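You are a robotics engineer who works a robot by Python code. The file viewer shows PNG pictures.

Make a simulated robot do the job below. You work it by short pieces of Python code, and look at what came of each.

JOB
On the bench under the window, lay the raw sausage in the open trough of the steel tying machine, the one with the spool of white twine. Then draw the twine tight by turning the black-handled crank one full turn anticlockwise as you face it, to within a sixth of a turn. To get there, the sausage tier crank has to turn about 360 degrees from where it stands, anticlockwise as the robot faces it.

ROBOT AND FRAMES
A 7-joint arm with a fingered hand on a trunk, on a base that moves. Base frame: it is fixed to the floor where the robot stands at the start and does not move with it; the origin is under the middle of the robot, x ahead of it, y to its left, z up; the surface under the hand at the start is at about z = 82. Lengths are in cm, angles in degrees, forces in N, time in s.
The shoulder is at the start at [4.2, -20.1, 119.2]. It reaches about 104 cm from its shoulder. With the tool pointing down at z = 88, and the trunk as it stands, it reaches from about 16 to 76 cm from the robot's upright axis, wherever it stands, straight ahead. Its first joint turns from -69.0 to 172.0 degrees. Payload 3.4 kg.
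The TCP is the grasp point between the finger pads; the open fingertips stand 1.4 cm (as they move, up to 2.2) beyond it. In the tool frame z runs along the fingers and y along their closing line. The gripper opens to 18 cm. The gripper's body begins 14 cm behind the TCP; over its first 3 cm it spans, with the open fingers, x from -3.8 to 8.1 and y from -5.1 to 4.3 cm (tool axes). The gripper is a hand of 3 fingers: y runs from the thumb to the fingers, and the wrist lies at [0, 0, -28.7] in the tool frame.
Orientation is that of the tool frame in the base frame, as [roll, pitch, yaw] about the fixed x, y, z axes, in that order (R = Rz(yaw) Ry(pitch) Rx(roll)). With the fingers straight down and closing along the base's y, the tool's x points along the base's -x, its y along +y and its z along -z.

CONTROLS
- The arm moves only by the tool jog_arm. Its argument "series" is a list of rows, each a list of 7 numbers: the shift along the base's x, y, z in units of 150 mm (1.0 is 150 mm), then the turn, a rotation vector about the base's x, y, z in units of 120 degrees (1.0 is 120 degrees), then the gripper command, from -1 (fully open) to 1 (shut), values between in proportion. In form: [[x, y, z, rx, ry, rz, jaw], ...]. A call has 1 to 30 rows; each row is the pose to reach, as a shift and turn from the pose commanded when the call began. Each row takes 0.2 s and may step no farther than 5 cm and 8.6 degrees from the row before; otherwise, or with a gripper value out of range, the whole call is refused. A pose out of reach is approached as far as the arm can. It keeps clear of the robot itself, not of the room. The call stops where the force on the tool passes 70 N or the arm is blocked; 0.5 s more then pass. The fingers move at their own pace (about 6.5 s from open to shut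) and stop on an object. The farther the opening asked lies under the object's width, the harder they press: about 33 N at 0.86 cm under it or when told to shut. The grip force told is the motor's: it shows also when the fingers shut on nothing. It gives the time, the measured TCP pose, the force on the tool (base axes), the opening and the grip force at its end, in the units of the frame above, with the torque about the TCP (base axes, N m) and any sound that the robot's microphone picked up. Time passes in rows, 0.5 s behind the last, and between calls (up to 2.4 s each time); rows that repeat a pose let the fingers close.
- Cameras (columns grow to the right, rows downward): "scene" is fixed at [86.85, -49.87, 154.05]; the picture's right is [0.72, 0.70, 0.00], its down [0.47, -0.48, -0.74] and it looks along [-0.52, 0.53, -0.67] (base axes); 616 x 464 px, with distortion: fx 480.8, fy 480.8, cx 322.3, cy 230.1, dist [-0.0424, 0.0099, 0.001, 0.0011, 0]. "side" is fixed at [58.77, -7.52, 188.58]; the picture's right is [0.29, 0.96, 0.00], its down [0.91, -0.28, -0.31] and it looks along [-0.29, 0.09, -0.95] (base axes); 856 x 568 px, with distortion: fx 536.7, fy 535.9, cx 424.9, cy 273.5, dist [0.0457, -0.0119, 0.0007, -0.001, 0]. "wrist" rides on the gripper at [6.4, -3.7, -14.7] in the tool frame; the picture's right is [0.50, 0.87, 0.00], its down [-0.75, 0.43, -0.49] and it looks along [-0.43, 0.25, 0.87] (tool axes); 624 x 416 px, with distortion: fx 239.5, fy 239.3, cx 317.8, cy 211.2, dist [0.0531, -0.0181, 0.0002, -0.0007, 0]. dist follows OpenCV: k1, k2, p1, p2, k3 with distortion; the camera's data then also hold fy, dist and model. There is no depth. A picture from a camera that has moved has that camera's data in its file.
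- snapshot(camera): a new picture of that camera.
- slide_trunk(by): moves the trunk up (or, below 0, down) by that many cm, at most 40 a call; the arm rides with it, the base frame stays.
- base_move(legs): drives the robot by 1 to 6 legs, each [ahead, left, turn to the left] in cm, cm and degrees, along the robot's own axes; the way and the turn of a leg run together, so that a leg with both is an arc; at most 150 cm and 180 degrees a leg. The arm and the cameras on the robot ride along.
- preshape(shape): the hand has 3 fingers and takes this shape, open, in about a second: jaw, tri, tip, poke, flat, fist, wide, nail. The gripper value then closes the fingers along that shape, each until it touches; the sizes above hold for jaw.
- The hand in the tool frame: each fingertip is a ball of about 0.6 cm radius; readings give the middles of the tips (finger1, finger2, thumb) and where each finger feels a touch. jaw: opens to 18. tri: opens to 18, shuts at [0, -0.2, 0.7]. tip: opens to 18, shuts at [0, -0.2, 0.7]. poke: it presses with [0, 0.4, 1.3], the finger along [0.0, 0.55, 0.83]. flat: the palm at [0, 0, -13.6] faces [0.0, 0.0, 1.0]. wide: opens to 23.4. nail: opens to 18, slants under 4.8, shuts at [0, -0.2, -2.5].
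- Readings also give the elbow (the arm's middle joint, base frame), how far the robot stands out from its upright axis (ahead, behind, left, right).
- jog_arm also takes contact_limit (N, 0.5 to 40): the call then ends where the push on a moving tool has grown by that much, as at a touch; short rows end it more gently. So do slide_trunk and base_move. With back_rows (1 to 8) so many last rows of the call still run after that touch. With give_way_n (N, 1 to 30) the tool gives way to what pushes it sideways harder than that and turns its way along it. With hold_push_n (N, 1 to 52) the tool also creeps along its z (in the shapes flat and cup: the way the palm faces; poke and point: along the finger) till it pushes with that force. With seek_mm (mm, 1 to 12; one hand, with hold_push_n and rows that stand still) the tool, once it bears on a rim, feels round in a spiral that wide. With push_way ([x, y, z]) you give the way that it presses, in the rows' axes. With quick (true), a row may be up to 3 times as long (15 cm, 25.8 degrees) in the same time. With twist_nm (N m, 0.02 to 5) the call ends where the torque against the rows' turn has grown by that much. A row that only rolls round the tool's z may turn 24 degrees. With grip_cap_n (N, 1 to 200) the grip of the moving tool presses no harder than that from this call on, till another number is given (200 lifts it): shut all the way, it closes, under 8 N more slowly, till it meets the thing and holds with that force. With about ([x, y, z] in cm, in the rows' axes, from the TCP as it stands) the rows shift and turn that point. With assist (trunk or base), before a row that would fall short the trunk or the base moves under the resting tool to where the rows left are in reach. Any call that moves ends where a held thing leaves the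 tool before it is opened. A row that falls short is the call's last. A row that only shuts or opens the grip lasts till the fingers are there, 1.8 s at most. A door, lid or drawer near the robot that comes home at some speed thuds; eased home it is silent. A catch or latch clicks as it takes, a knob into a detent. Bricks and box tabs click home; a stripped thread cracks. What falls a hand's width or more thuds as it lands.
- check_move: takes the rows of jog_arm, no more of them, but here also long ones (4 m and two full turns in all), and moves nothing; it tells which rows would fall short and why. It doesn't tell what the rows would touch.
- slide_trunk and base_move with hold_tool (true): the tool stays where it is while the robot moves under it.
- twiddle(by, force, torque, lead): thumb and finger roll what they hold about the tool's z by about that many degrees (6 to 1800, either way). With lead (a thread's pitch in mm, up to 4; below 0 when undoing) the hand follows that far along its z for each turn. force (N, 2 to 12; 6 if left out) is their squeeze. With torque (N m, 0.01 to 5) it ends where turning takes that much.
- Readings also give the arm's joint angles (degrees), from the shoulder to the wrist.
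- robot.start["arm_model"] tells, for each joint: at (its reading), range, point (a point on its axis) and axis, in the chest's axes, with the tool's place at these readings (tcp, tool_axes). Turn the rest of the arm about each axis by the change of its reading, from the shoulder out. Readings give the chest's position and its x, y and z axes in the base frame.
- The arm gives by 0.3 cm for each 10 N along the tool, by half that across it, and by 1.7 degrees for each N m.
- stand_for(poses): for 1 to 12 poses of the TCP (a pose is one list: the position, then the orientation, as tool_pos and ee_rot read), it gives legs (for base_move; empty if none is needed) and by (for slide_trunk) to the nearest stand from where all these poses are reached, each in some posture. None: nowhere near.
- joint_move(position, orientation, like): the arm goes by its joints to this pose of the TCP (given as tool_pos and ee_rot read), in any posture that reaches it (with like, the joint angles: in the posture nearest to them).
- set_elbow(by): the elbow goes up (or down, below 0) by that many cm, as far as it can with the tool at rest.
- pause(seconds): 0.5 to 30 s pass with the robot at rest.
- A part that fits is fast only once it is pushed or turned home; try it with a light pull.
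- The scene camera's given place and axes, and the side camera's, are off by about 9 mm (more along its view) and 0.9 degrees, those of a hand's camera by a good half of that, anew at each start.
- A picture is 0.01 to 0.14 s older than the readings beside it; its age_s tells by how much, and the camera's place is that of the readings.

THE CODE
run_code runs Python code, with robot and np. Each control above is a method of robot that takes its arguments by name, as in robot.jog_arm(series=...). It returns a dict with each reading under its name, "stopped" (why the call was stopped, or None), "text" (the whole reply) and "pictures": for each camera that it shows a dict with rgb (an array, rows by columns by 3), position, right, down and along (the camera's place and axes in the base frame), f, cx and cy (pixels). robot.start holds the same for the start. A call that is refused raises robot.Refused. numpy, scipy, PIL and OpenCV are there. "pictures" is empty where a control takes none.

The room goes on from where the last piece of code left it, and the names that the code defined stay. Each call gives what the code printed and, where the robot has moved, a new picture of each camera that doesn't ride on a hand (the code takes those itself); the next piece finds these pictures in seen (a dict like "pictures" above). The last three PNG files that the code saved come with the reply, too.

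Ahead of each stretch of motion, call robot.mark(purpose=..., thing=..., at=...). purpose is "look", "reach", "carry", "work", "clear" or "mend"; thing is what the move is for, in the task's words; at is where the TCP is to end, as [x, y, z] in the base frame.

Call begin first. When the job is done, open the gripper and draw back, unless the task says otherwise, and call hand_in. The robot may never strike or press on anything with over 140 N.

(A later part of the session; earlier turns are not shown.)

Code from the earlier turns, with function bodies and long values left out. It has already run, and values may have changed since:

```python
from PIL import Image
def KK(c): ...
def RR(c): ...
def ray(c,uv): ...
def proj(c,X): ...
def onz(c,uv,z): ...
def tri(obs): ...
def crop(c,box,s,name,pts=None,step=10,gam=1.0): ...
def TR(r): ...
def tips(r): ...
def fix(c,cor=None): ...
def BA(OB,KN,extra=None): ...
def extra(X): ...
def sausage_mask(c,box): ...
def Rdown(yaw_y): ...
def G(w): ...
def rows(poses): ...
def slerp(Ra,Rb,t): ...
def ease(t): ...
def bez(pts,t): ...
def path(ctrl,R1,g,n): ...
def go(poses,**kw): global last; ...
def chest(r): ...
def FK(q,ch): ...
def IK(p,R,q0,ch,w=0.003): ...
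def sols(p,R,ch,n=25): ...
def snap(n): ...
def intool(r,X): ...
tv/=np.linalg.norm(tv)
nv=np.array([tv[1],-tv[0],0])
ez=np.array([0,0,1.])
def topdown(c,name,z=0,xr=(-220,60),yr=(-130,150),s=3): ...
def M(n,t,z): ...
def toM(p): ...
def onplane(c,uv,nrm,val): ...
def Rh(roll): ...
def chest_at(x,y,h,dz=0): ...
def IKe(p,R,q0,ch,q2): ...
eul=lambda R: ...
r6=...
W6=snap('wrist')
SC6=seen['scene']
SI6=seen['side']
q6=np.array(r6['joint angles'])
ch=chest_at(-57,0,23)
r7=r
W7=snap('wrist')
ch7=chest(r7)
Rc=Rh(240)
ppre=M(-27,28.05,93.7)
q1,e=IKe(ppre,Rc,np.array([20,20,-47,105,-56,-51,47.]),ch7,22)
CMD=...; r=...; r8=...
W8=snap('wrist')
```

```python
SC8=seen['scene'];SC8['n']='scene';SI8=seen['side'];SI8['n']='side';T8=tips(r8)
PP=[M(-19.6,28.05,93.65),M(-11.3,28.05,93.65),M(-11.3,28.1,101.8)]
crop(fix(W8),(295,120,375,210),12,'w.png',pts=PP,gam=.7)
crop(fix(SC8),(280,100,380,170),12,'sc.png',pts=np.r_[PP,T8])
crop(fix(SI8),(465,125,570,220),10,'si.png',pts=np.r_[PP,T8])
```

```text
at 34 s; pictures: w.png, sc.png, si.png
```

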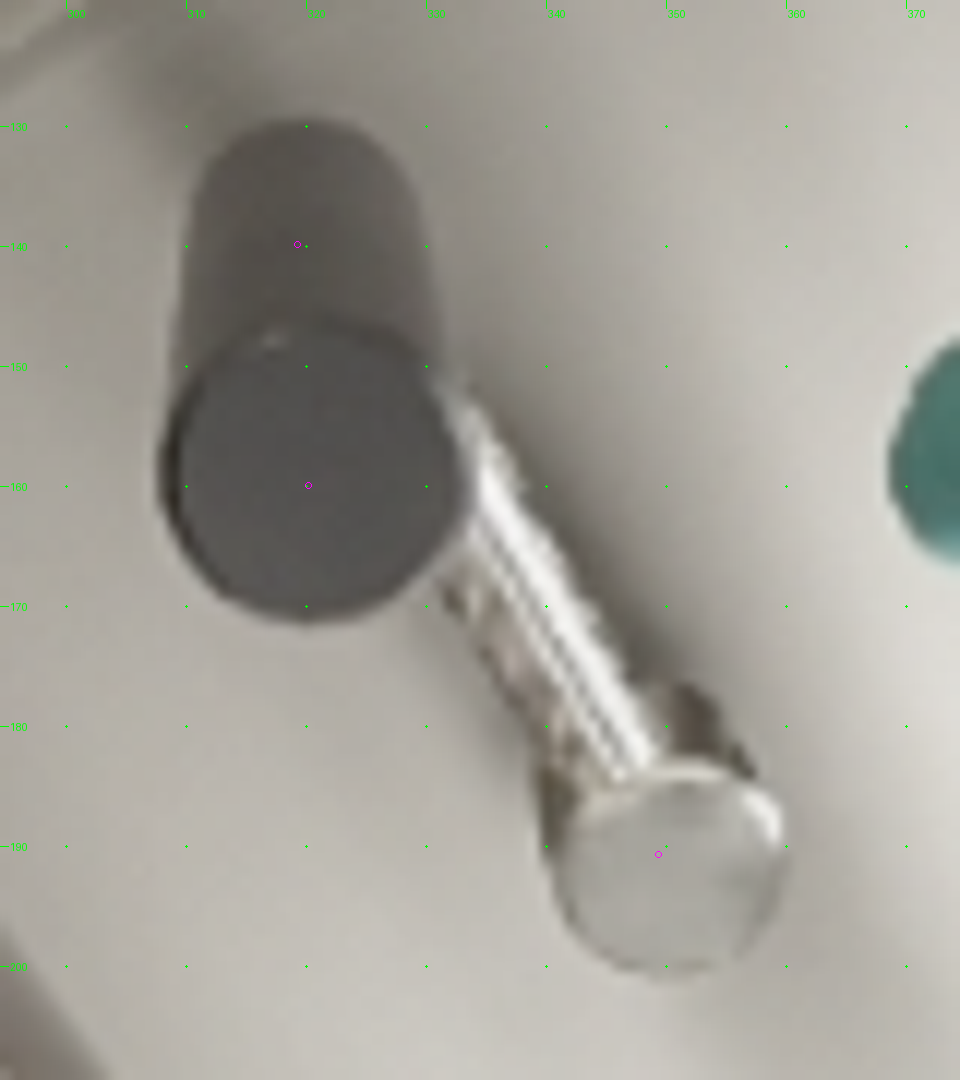

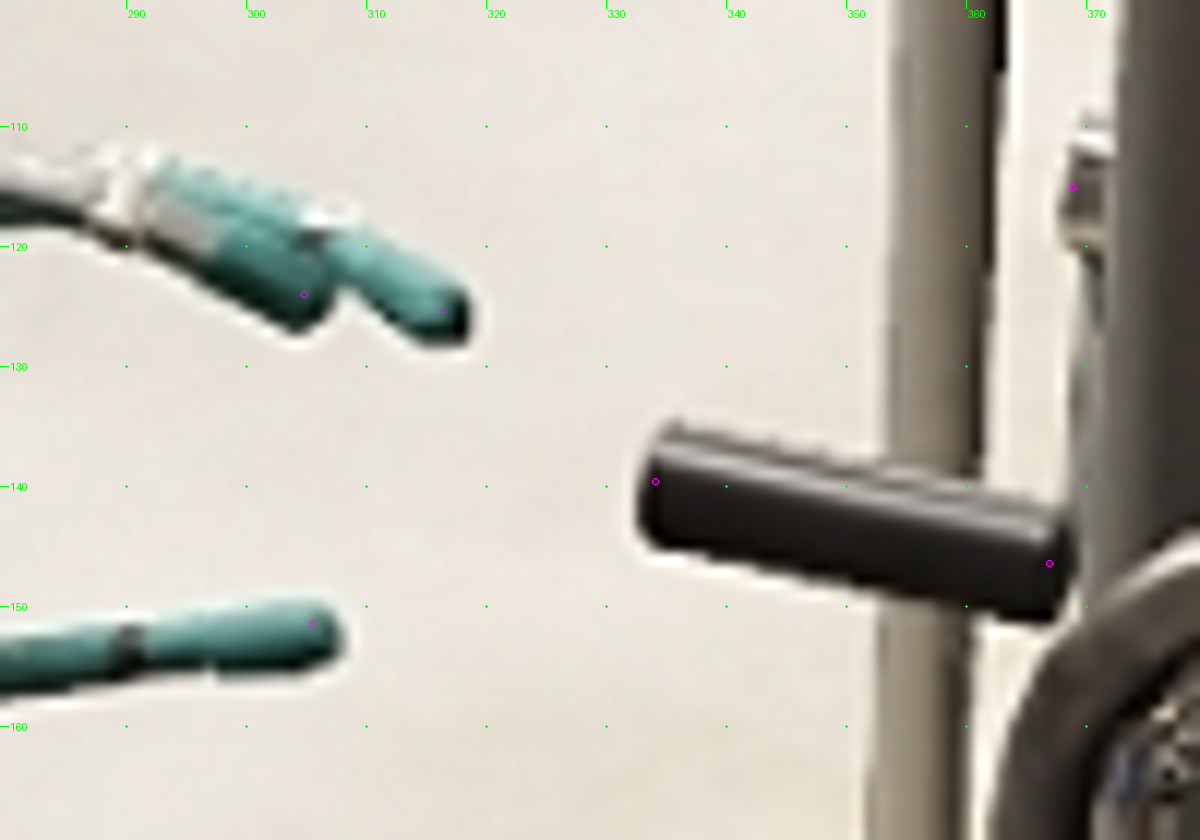

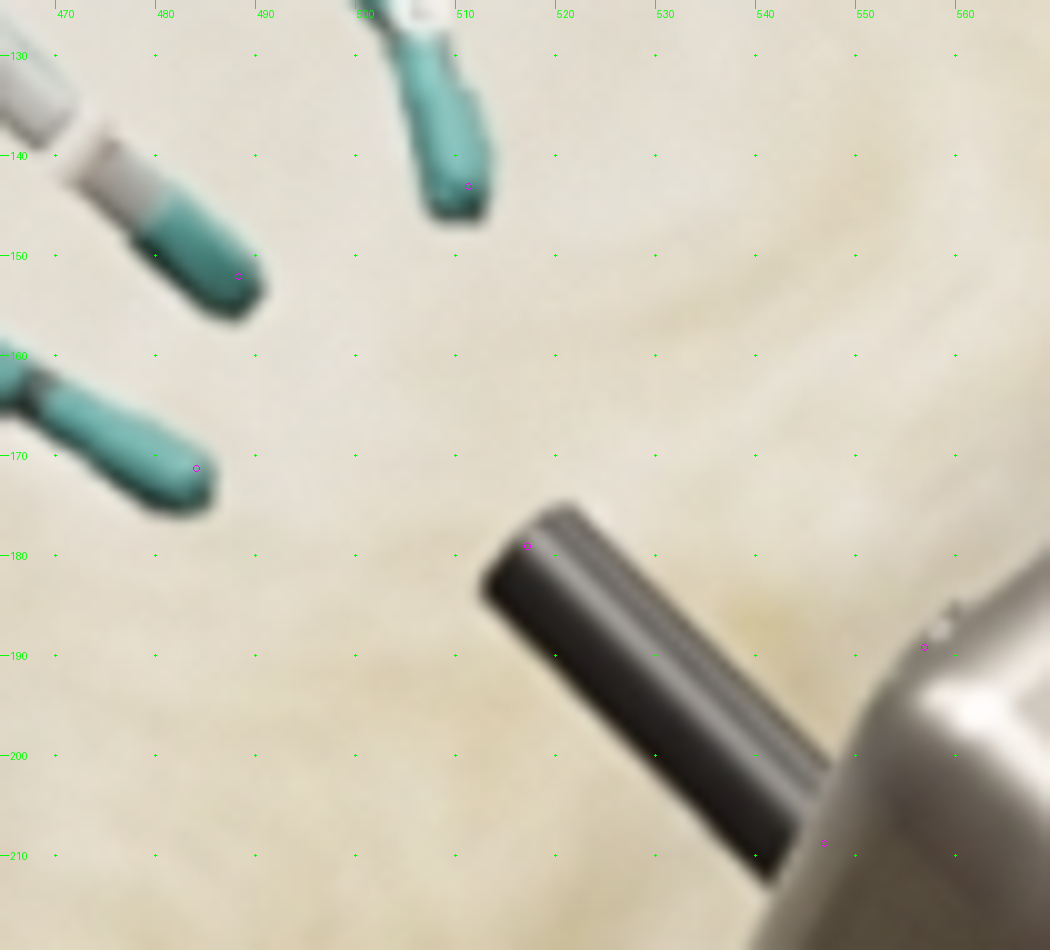

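```python
he,e=tri([(fix(W8),(320.5,159)),(fix(W6),(286.5,308))]);print('end',toM(he),e)
hr,e=tri([(fix(W8),(320,138.8)),(fix(W6),(241.5,291.7))]);print('root',toM(hr),e)
hu,e=tri([(fix(W8),(350.3,191.8)),(fix(W6),(224.5,339.8))]);print('hub',toM(hu),e)
for uv,nn in (((320.5,159),-19.8),((320,138.8),-11.4),((350.3,191.8),-11.4)): print(toM(onplane(fix(W8),uv,nv,nn)))
print('dia',np.linalg.norm(onplane(fix(W8),(307.6,158.5),nv,-19.7)-onplane(fix(W8),(333.3,158.5),nv,-19.7)))
HT,HZ,RAD,NG=28.15,101.8,8.2,-16.3
def circ(a): return M(NG,HT-RAD*np.sin(np.radians(a)),HZ-RAD*np.cos(np.radians(a)))
print(robot.check_move(series=rows([(circ(a),Rc,0) for a in range(0,375,15)]))['text'])
```

```text
end [-19.88  28.14  93.47] [array([-0.4, -0.2]), array([-0.1,  0.3])]
root [-11.36  28.13  93.49] [array([-0.8, -0.3]), array([-0.2,  0.6])]
hub [-11.38  28.12 101.92] [array([-0.4, -0.3]), array([-0. ,  0.5])]
[-19.8   28.15  93.53]
[-11.4   28.2   93.56]
[-11.4   28.15 101.98]
dia 2.4329426842218234
every row is in reach
fingertips at the last pose, as now bent (base frame): [[17.6, 29.4, 93.6], [20.2, 23.3, 97.4], [20.2, 23.3, 89.8]]
at 34 s; pictures: scene, side
```

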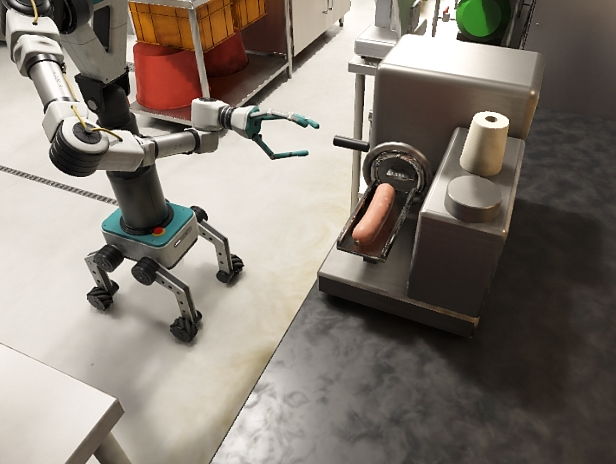

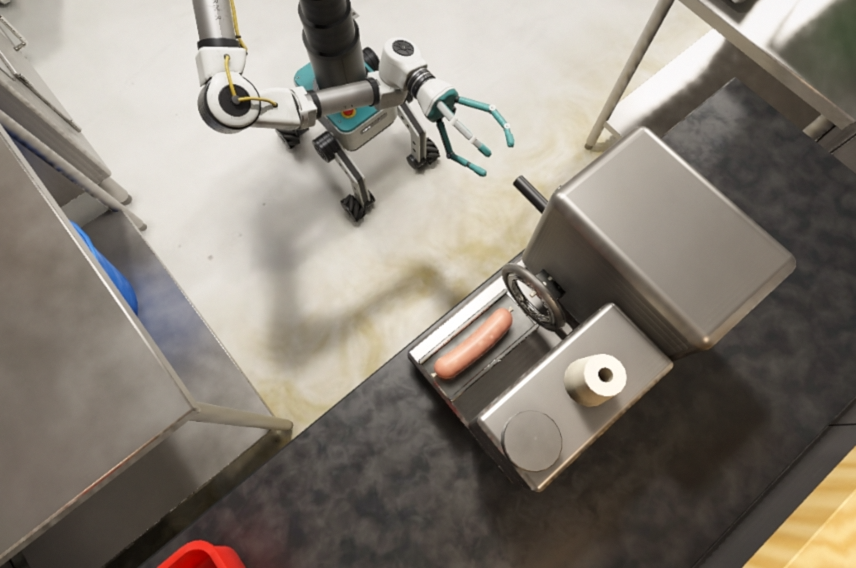

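```python
HT,HZ,RAD,NG=28.15,101.95,8.42,-16.0
CMD[0]=np.array(r8['tool_pos'])
robot.mark(purpose='reach',thing='black-handled crank',at=list(map(float,circ(0))))
pp=path([circ(0)],Rc,G(4.0),9)
r=go(pp+[(circ(0),Rc,G(2.2))],grip_cap_n=22);r9=r
W9=snap('wrist');crop(fix(W9),(240,120,420,290),6,'w.png',pts=np.r_[tips(r9),[M(-11.4,HT,HZ),M(-19.85,HT,HZ-RAD)]],gam=.7)
print(toM(np.array(r['tool_pos'])))
```

```text
clock: 38.0
tool_pos: [18.96, 25.09, 93.49]
ee_rot: [90.0, 29.8, 113.0]
wrist_force: [-0.1, -0.2, 0.0]
ft_torque: [-0.01, 0.01, 0.01]
grip_width: 2.36
gripper_force: 7.2
shape: jaw
fingertips: [[1.48, 0.87, 0.65], [-1.4, 0.91, 0.74], [0.0, -1.55, 0.73]]
touch: [[1.15, 0.74, 0.67], [-1.03, 0.69, 0.65], [0.01, -1.23, 0.75]]
joint angles: [67.0, 30.6, -99.4, 87.8, -34.8, -67.1, 85.2]
elbow: [-11.0, -20.36, 102.71]
joints allow a turn about the tool's z of: [180.0, -290.0]
trunk travel left (down, up): [-29.9, 24.4]
robot x, y, heading: [-57.67, -0.96, 23.5]
stands out: [82.1, 28.6, 26.0, 45.0]
chest position: [-55.21, -0.04, 119.35]
chest axes: [[0.9141, 0.3982, -0.0764], [-0.3991, 0.9169, 0.0034], [0.0714, 0.0274, 0.9971]]
[-16.07  28.13  93.49]
at 38 s; pictures: scene, side, w.png
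```

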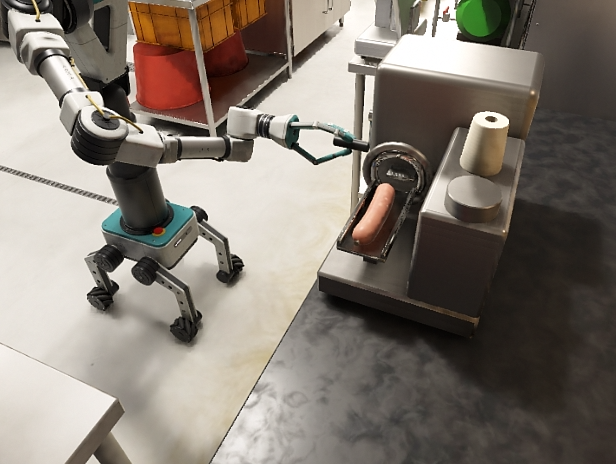

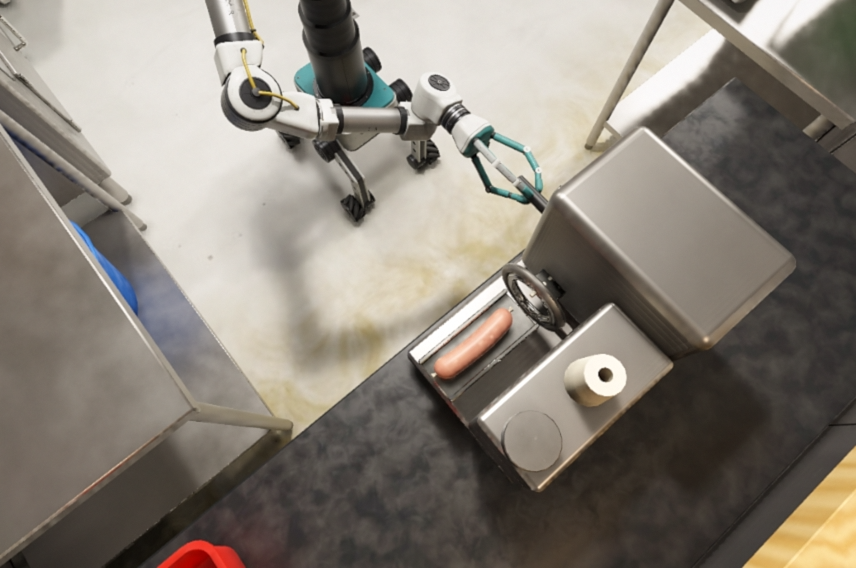

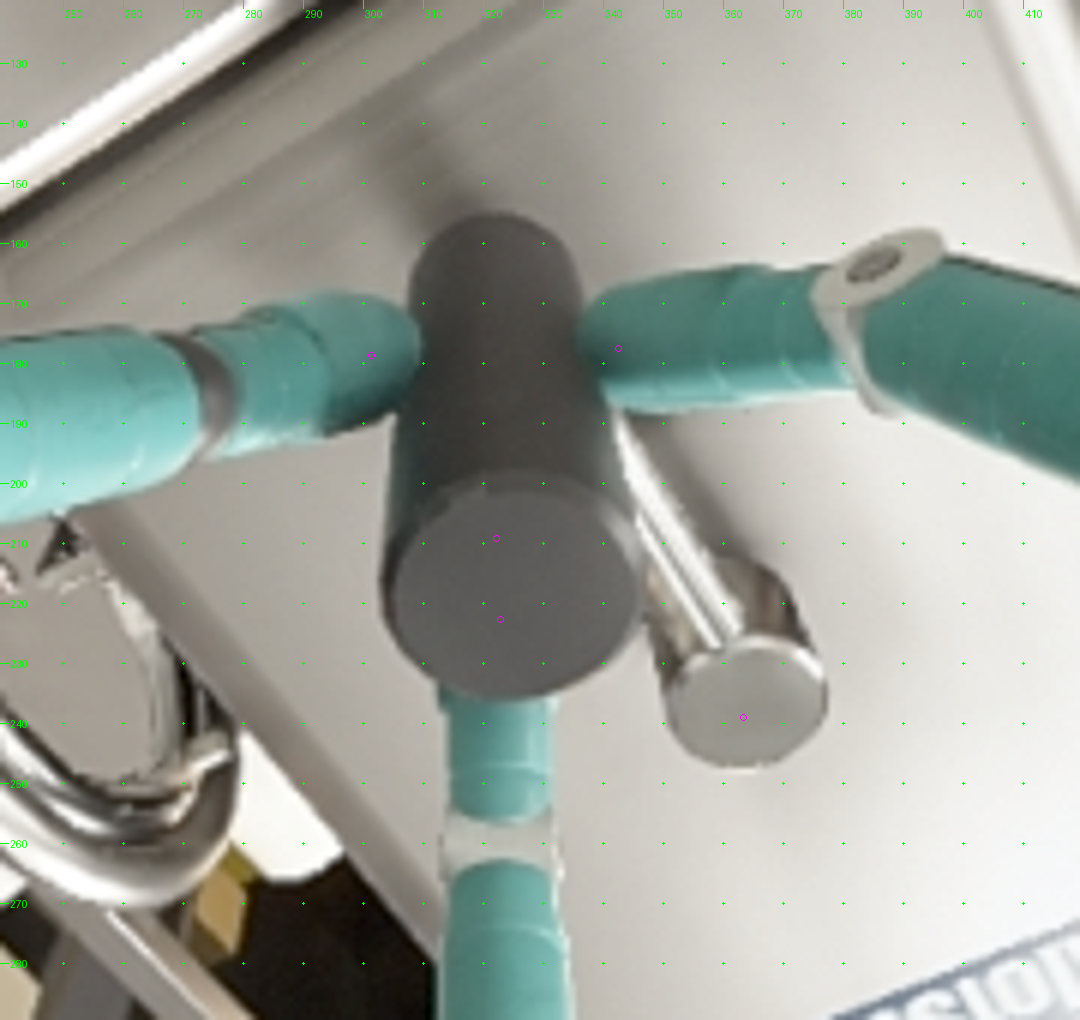

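```python
RAD=8.36;HZ=93.53+RAD
robot.mark(purpose='work',thing='black-handled crank',at=list(map(float,circ(360))))
gc=G(2.2)
r=go([(circ(a),Rc,gc) for a in (2,6,12,20,28,36,44,52,60)],contact_limit=22);r10=r
def rep(r):
    m=toM(np.array(r['tool_pos']));a=np.arctan2(HT-m[1],HZ-m[2]);F=np.array(r['wrist_force'])
    rad=-np.sin(a)*tv-np.cos(a)*ez;tan=-np.cos(a)*tv+np.sin(a)*ez
    print('angle',np.degrees(a),'r',np.hypot(HT-m[1],HZ-m[2]),'n',m[0],'F rad,tan,n',F@rad,F@tan,F@nv,'Tn',np.array(r['ft_torque'])@nv)
rep(r)
W10=snap('wrist');crop(fix(W10),(180,60,470,320),4,'w.png',pts=np.r_[tips(r),[M(-11.4,HT,HZ)]],gam=.7,step=20)
```

```text
clock: 42.1
tool_pos: [21.69, 18.42, 97.44]
ee_rot: [90.3, 29.9, 113.0]
wrist_force: [-0.9, -0.1, -0.2]
ft_torque: [-0.01, 0.0, -0.02]
grip_width: 2.05
gripper_force: 0.0
shape: jaw
fingertips: [[1.48, 0.87, 0.65], [-1.55, 0.79, 0.67], [0.04, -1.65, 0.83]]
joint angles: [69.4, 40.8, -97.4, 95.0, -33.7, -62.5, 84.0]
elbow: [-10.96, -27.23, 105.68]
joints allow a turn about the tool's z of: [210.0, -280.0]
trunk travel left (down, up): [-29.9, 24.3]
robot x, y, heading: [-57.68, -0.97, 23.5]
stands out: [82.2, 28.6, 26.0, 50.8]
chest position: [-55.08, -0.04, 119.26]
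chest axes: [[0.9141, 0.3982, -0.0761], [-0.3991, 0.9169, 0.0039], [0.0713, 0.0268, 0.9971]]
stopped in row 9: the held thing left the tool; the commanded pose is now the measured one
angle 58.365369091921956 r 8.484260803833417 n -16.161183208706092 F rad,tan,n -0.11560499535962751 -0.3061214571521506 -0.8677125898124013 Tn -0.009207835559762687
at 42 s; pictures: scene, side, w.png
```

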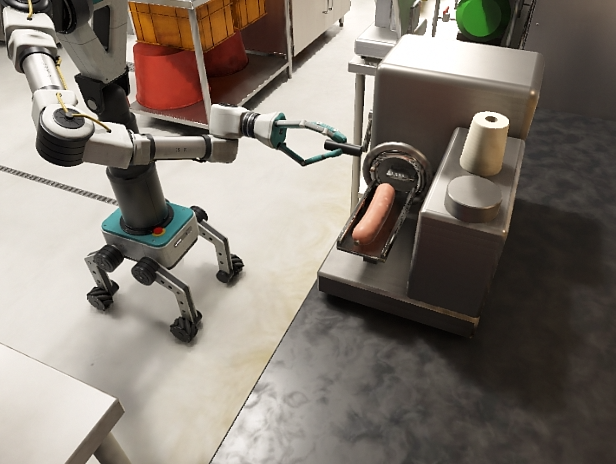

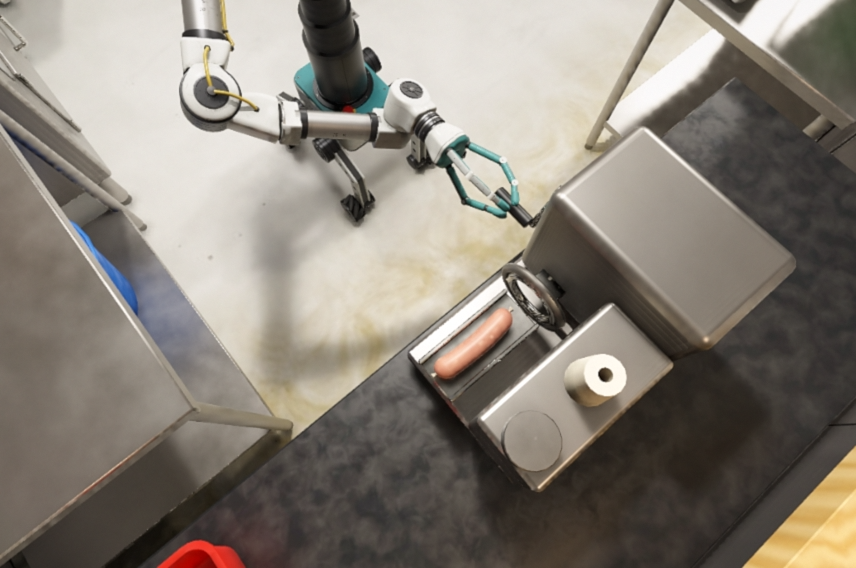

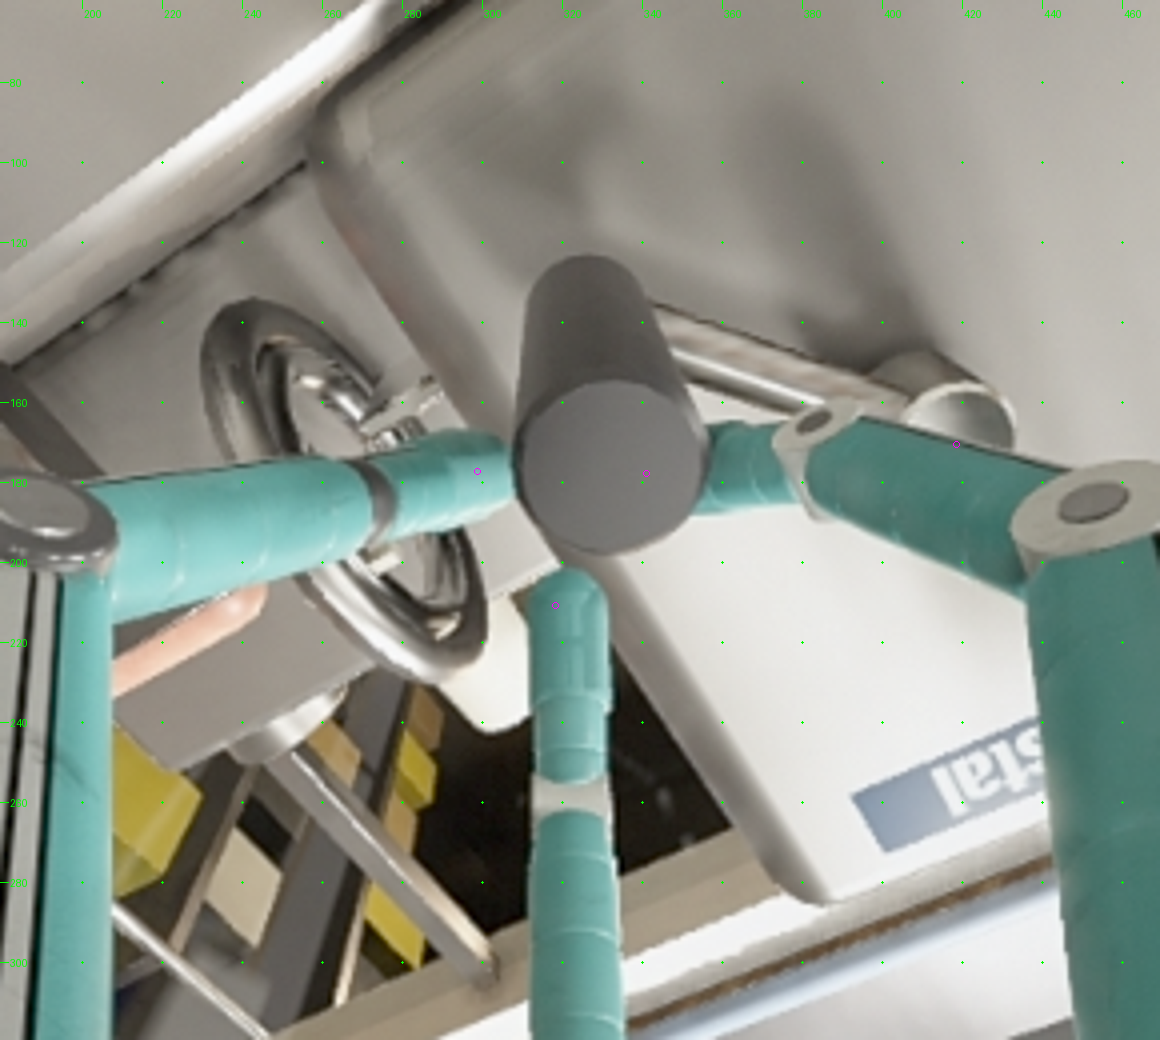

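```python
SC10=seen['scene'];SC10['n']='scene';SI10=seen['side'];SI10['n']='side'
for c,uv in ((W9,(324.5,217)),(W10,(332.3,175.8))):
    m=toM(onplane(fix(c),uv,nv,-19.7));print(m,np.degrees(np.arctan2(HT-m[1],HZ-m[2])),np.hypot(HT-m[1],HZ-m[2]))
d9=onplane(fix(W9),(324.5,217),nv,-19.7);d10=onplane(fix(W10),(332.3,175.8),nv,-19.7)
m=toM(np.array(r9['tool_pos'])+d10-d9);A0=np.degrees(np.arctan2(HT-m[1],HZ-m[2]));print(m,A0,np.hypot(HT-m[1],HZ-m[2]))
PP=[circ(A0)-3.8*nv,circ(A0)+4.6*nv]
crop(fix(SC10),(300,110,400,180),10,'sc.png',pts=PP)
crop(fix(SI10),(465,165,570,250),10,'si.png',pts=PP)
pp=[(circ(A0),Rh(240),0),(circ(A0),Rh(280),0)]+[(circ(a),Rh(360-a),1) for a in np.linspace(A0,360,22)]
print(robot.check_move(series=rows(pp))['text'])
```

```text
[-19.7   28.37  93.34] -1.4489224049504745 8.55006326510432
[-19.7   22.78  95.5 ] 40.05086646328542 8.352647710502598
[-16.07  22.54  95.64] 41.916937080070205 8.394412706091106
every row is in reach
fingertips at the last pose, as now bent (base frame): [[20.1, 24.7, 95.2], [20.1, 24.8, 92.2], [19.2, 27.1, 93.7]]
at 42 s; pictures: scene, side, sc.png, si.png
```

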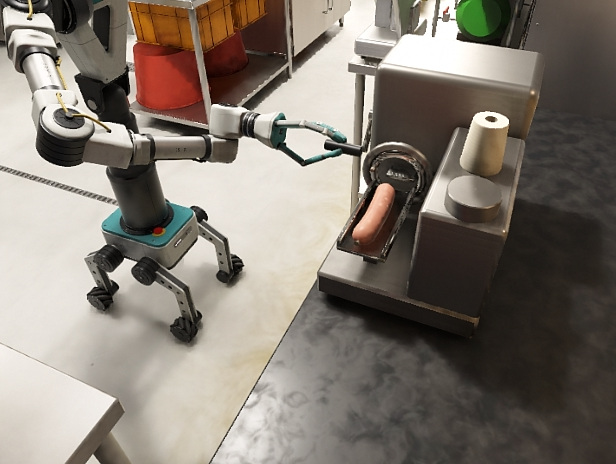

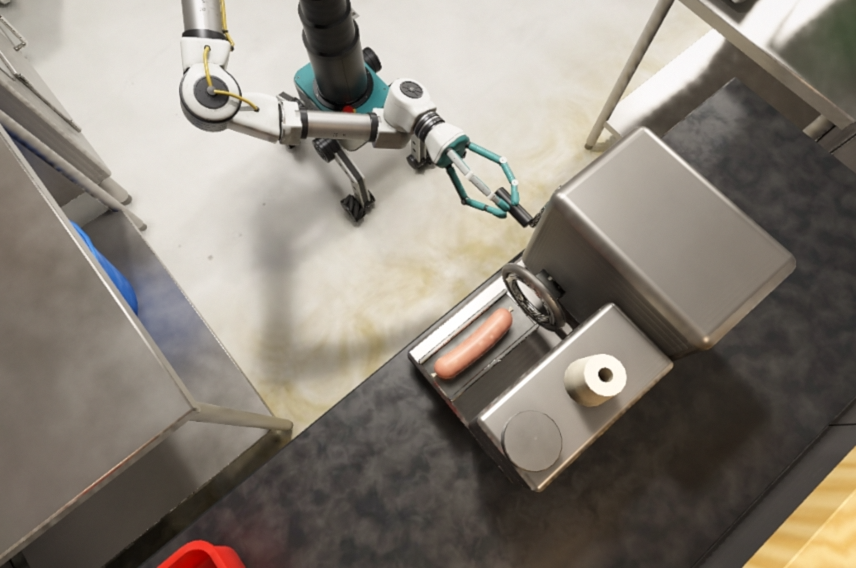

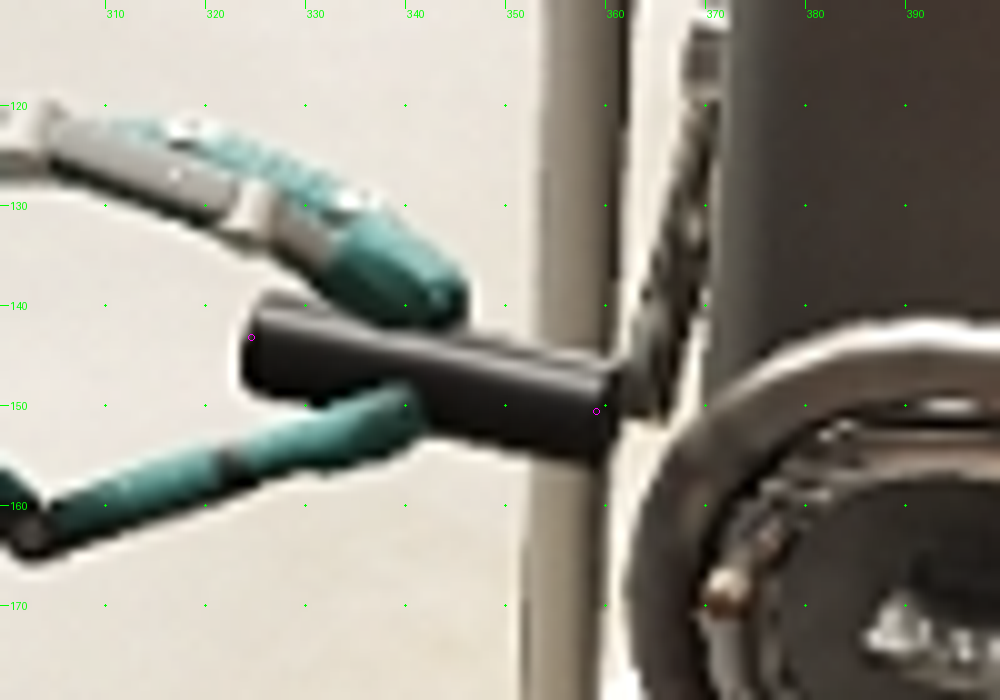

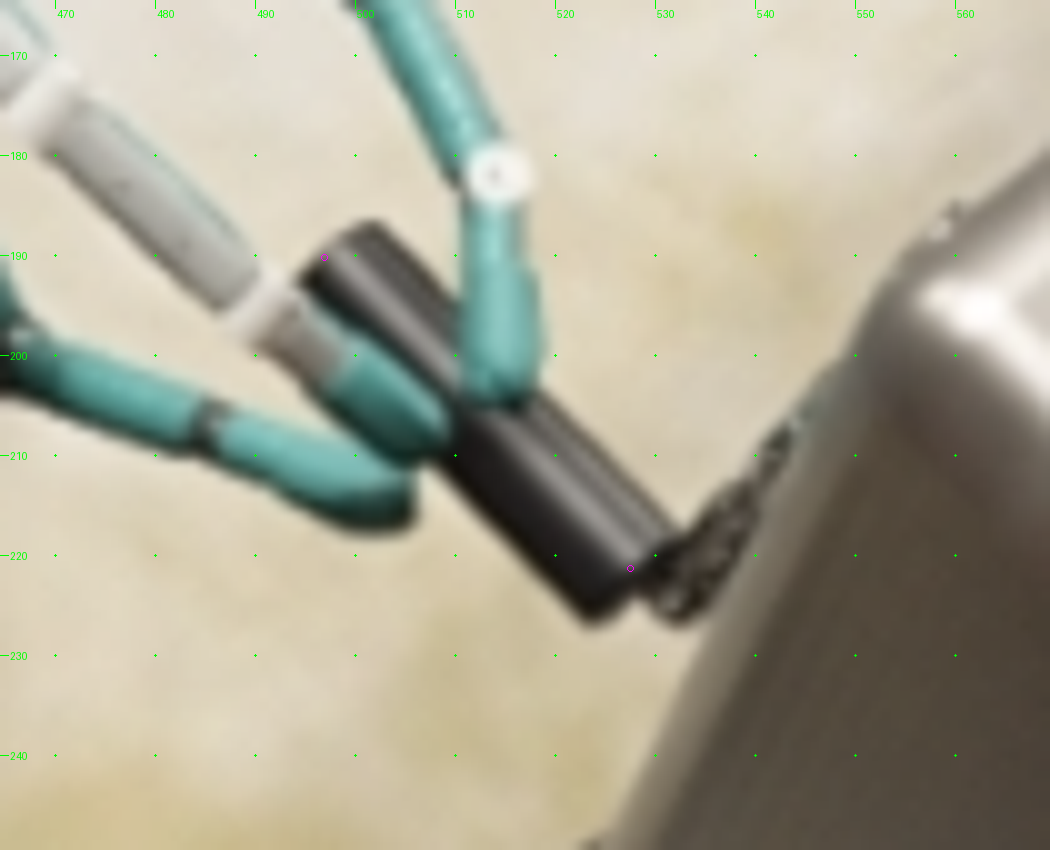

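```python
robot.mark(purpose='mend',thing='black-handled crank',at=list(map(float,circ(A0))))
p0,R0=CMD[0].copy(),CMD[1].copy();R1=Rh(360-A0);g=G(5.2);p1=circ(A0)
fr=np.cumsum([3,6,8,8,8,8,8,8,8,7,4,2.]);fr/=fr[-1]
pp=[(p0,R0,g)]+[(p0+(p1-p0)*ease(min(1,(i+1)/4)),slerp(R0,R1,f),g if i<7 else G(3.8)) for i,f in enumerate(fr)]
r=go(pp,grip_cap_n=200);r11=r;rep(r)
W11=snap('wrist');crop(fix(W11),(240,120,420,290),6,'w.png',pts=np.r_[tips(r),[np.array(r['tool_pos'])+TR(r)@intool(r9,d9)]],gam=.7)
```

```text
clock: 45.8
tool_pos: [21.24, 20.17, 95.64]
ee_rot: [90.1, -48.0, 112.6]
wrist_force: [-0.8, 0.0, 0.4]
ft_torque: [0.02, 0.0, 0.03]
grip_width: 3.65
gripper_force: 0.0
shape: jaw
fingertips: [[2.21, 1.19, 0.7], [-2.26, 1.29, 0.74], [0.08, -2.58, 0.81]]
joint angles: [52.1, 35.4, -75.4, 91.3, -41.0, -55.8, 150.1]
elbow: [-14.7, -25.83, 97.55]
joints allow a turn about the tool's z of: [130.0, -360.0]
trunk travel left (down, up): [-29.9, 24.3]
robot x, y, heading: [-57.67, -0.97, 23.5]
stands out: [82.3, 28.6, 26.0, 48.2]
chest position: [-55.08, -0.02, 119.23]
chest axes: [[0.9141, 0.3982, -0.0763], [-0.3991, 0.9169, 0.0038], [0.0714, 0.027, 0.9971]]
angle 41.01899321837819 r 8.28371872898072 n -15.89290649380462 F rad,tan,n -0.5066040841580314 0.027077545353464936 -0.7366268447810149 Tn 0.018415671119525374
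at 46 s; pictures: scene, side, w.png
```

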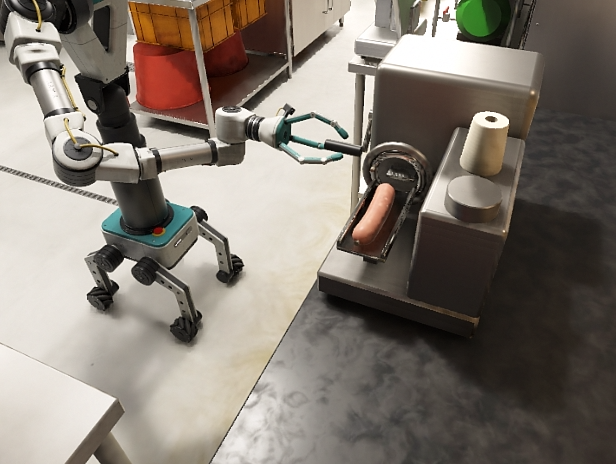

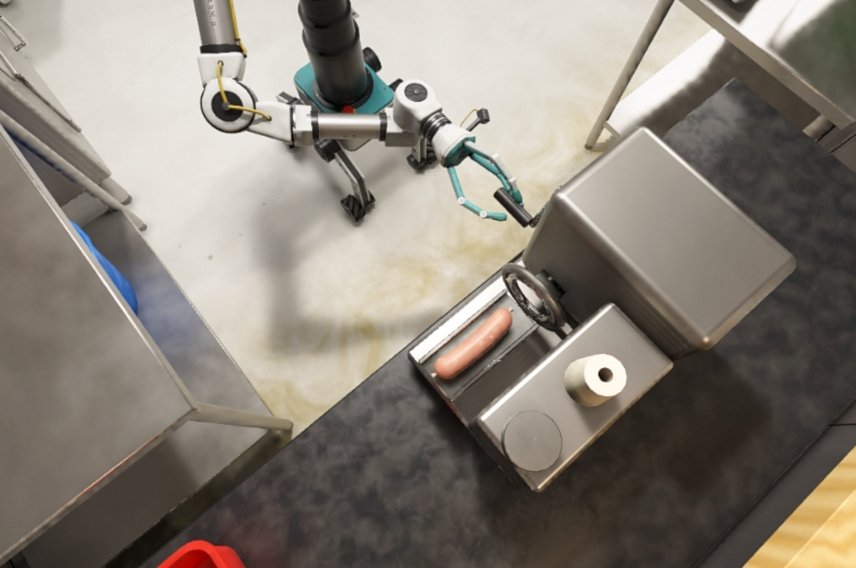

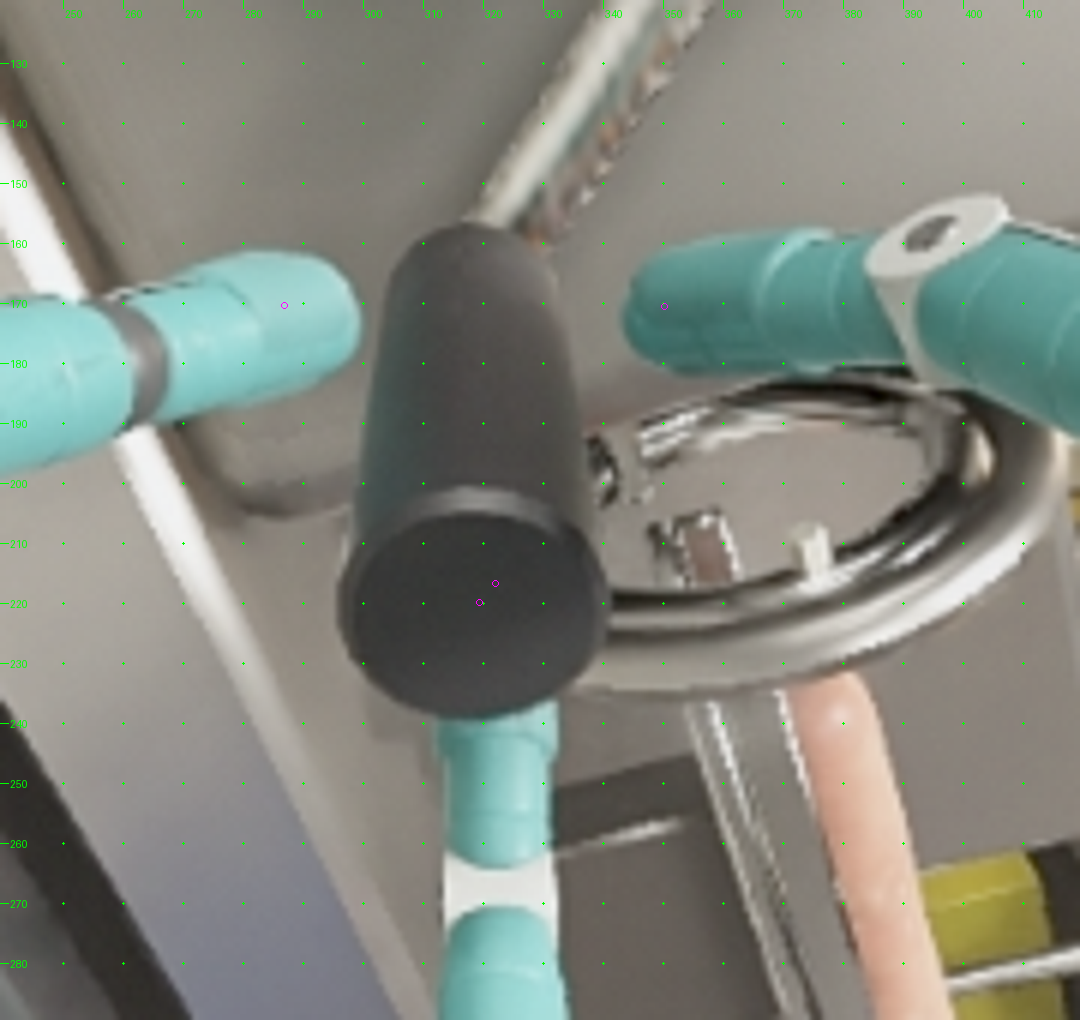

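```python
CMD[0]=np.array(r11['tool_pos']);A0=42.3;gc=G(1.4)
r=go([(circ(A0),Rh(360-A0),gc)]*2);rep(r)
if r['stopped'] is None and r['gripper_force']>20 and 1.9<r['grip_width']<2.7:
    robot.mark(purpose='work',thing='black-handled crank',at=list(map(float,circ(360))))
    aa=A0+np.cumsum([2,4,6,7,7,7,7,7,7,7,7,6,4,2])
    r=go([(circ(a),Rh(360-a),gc) for a in aa]);rep(r);A1=aa[-1]
r12=r
W12=snap('wrist');crop(fix(W12),(200,50,460,290),4,'w.png',pts=np.r_[tips(r),[M(-11.4,HT,HZ)]],gam=.7,step=20)
```

```text
clock: 46.8
tool_pos: [21.32, 20.2, 95.67]
ee_rot: [90.3, -48.1, 112.7]
wrist_force: [1.5, 2.9, 0.0]
ft_torque: [0.04, -0.03, -0.04]
grip_width: 2.78
gripper_force: 32.9
shape: jaw
fingertips: [[1.14, 0.92, 0.45], [-1.17, 0.93, 0.49], [-0.01, -1.7, 0.44]]
touch: [[0.89, 0.59, 0.46], [-0.96, 0.63, 0.46], [0.06, -1.36, 0.52]]
joint angles: [52.8, 35.8, -76.4, 91.4, -40.8, -56.1, 150.8]
elbow: [-14.91, -25.58, 97.8]
joints allow a turn about the tool's z of: [130.0, -360.0]
trunk travel left (down, up): [-29.9, 24.3]
robot x, y, heading: [-57.67, -0.96, 23.5]
stands out: [82.2, 28.6, 26.0, 48.3]
chest position: [-55.03, -0.07, 119.33]
chest axes: [[0.914, 0.3983, -0.0768], [-0.3992, 0.9168, 0.0033], [0.0717, 0.0277, 0.997]]
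angle 41.17425235056566 r 8.263465471374868 n -15.807541592496392 F rad,tan,n -1.372768707608891 -1.5695236330880769 2.512389627543431 Tn 0.02512912540892287
at 47 s; pictures: scene, side, w.png
```

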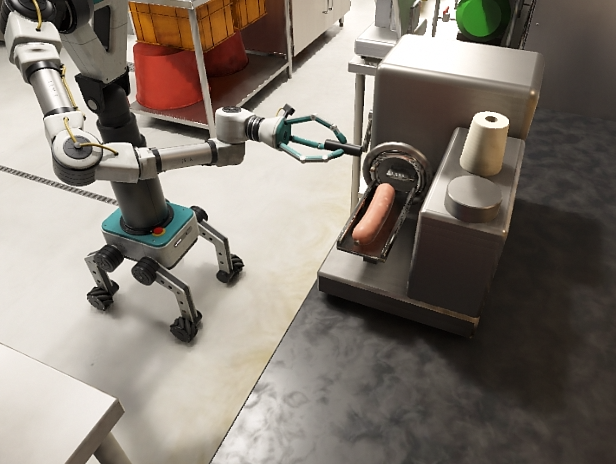

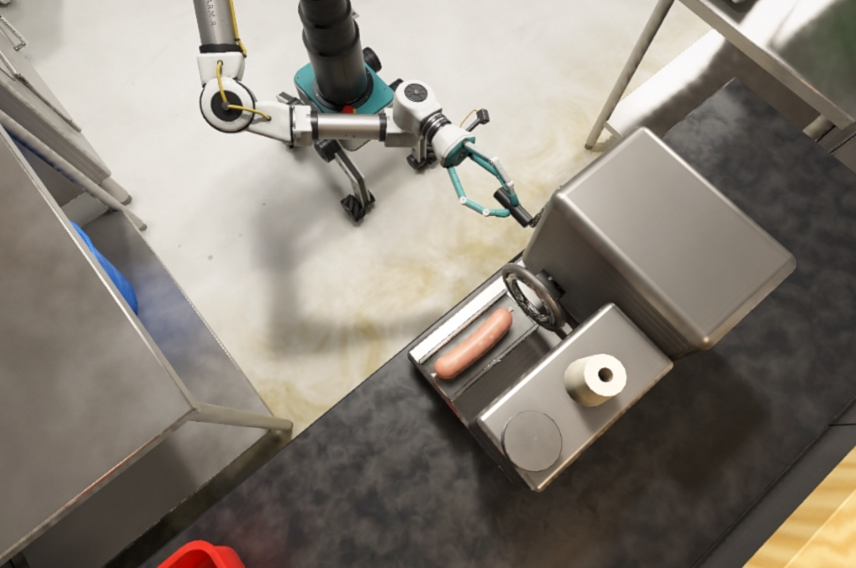

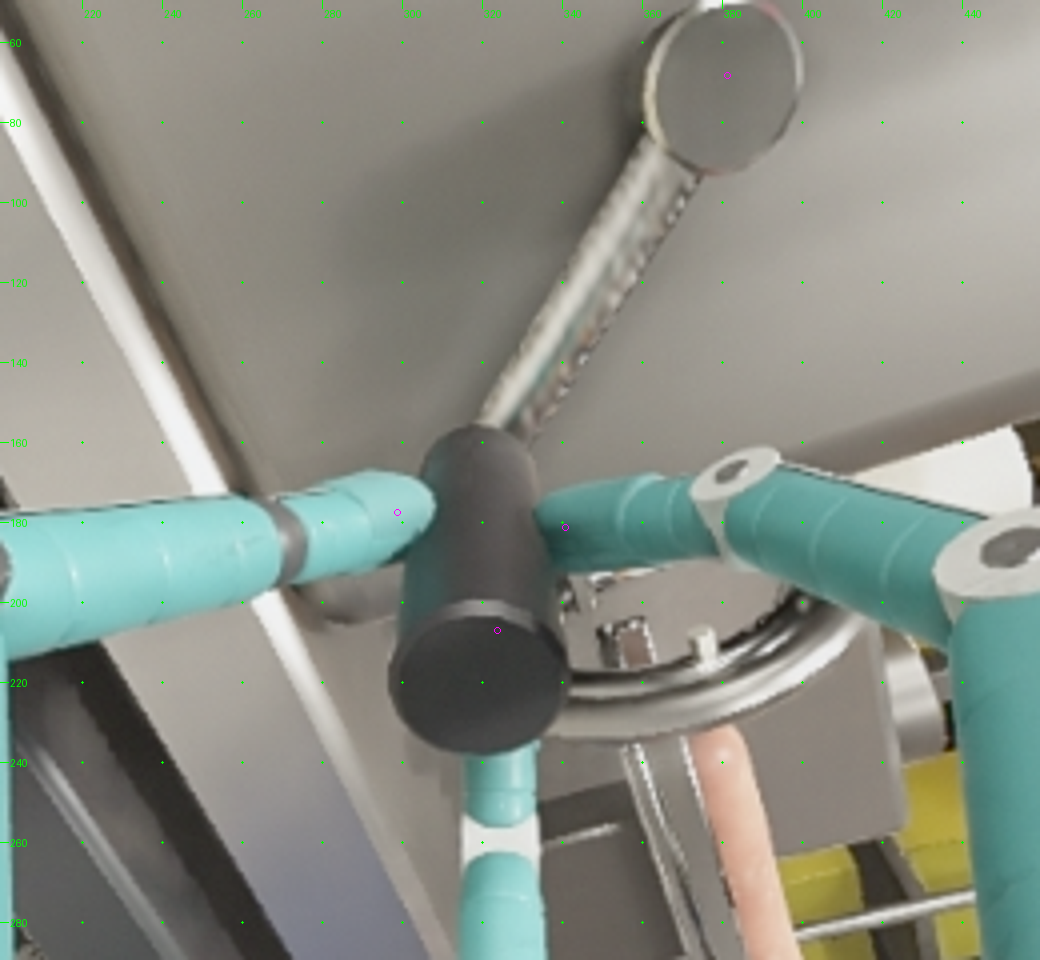

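```python
CMD[0]=np.array(r12['tool_pos']);NG=-15.82
robot.mark(purpose='work',thing='black-handled crank',at=list(map(float,circ(360))))
aa=A0+np.cumsum([1.5,4,6,7,7,7,7,7,7,7,7,7,7,6,4,2])
r=go([(circ(a),Rh(360-a),gc) for a in aa]);rep(r);A1=aa[-1];print(A1)
r13=r
W13=snap('wrist');crop(fix(W13),(200,40,460,280),4,'w.png',pts=np.r_[tips(r),[M(-11.4,HT,HZ)]],gam=.7,step=20)
```

```text
clock: 50.5
tool_pos: [21.57, 19.65, 107.76]
ee_rot: [90.5, 45.6, 113.3]
wrist_force: [2.5, 1.0, -5.5]
ft_torque: [0.14, 0.1, -0.05]
grip_width: 2.79
gripper_force: 33.0
shape: jaw
fingertips: [[1.06, 0.73, 0.5], [-1.34, 0.69, 0.48], [-0.01, -1.89, 0.61]]
touch: [[0.99, 0.48, 0.5], [-1.0, 0.52, 0.46], [0.06, -1.62, 0.54]]
joint angles: [81.5, 42.4, -99.6, 104.1, -20.9, -65.8, 60.9]
elbow: [-9.33, -27.36, 112.02]
joints allow a turn about the tool's z of: [220.0, -260.0]
trunk travel left (down, up): [-29.9, 24.3]
robot x, y, heading: [-57.67, -0.96, 23.5]
stands out: [82.1, 28.6, 26.0, 51.6]
chest position: [-55.04, 0.12, 119.36]
chest axes: [[0.9141, 0.3981, -0.0776], [-0.399, 0.9169, 0.0035], [0.0725, 0.0277, 0.997]]
angle 134.16226723712268 r 8.425520992111377 n -15.791886345388003 F rad,tan,n -3.7927847716424608 -3.9834335898026527 2.6920327842782674 Tn 0.1679170872704372
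135.8
at 51 s; pictures: scene, side, w.png
```

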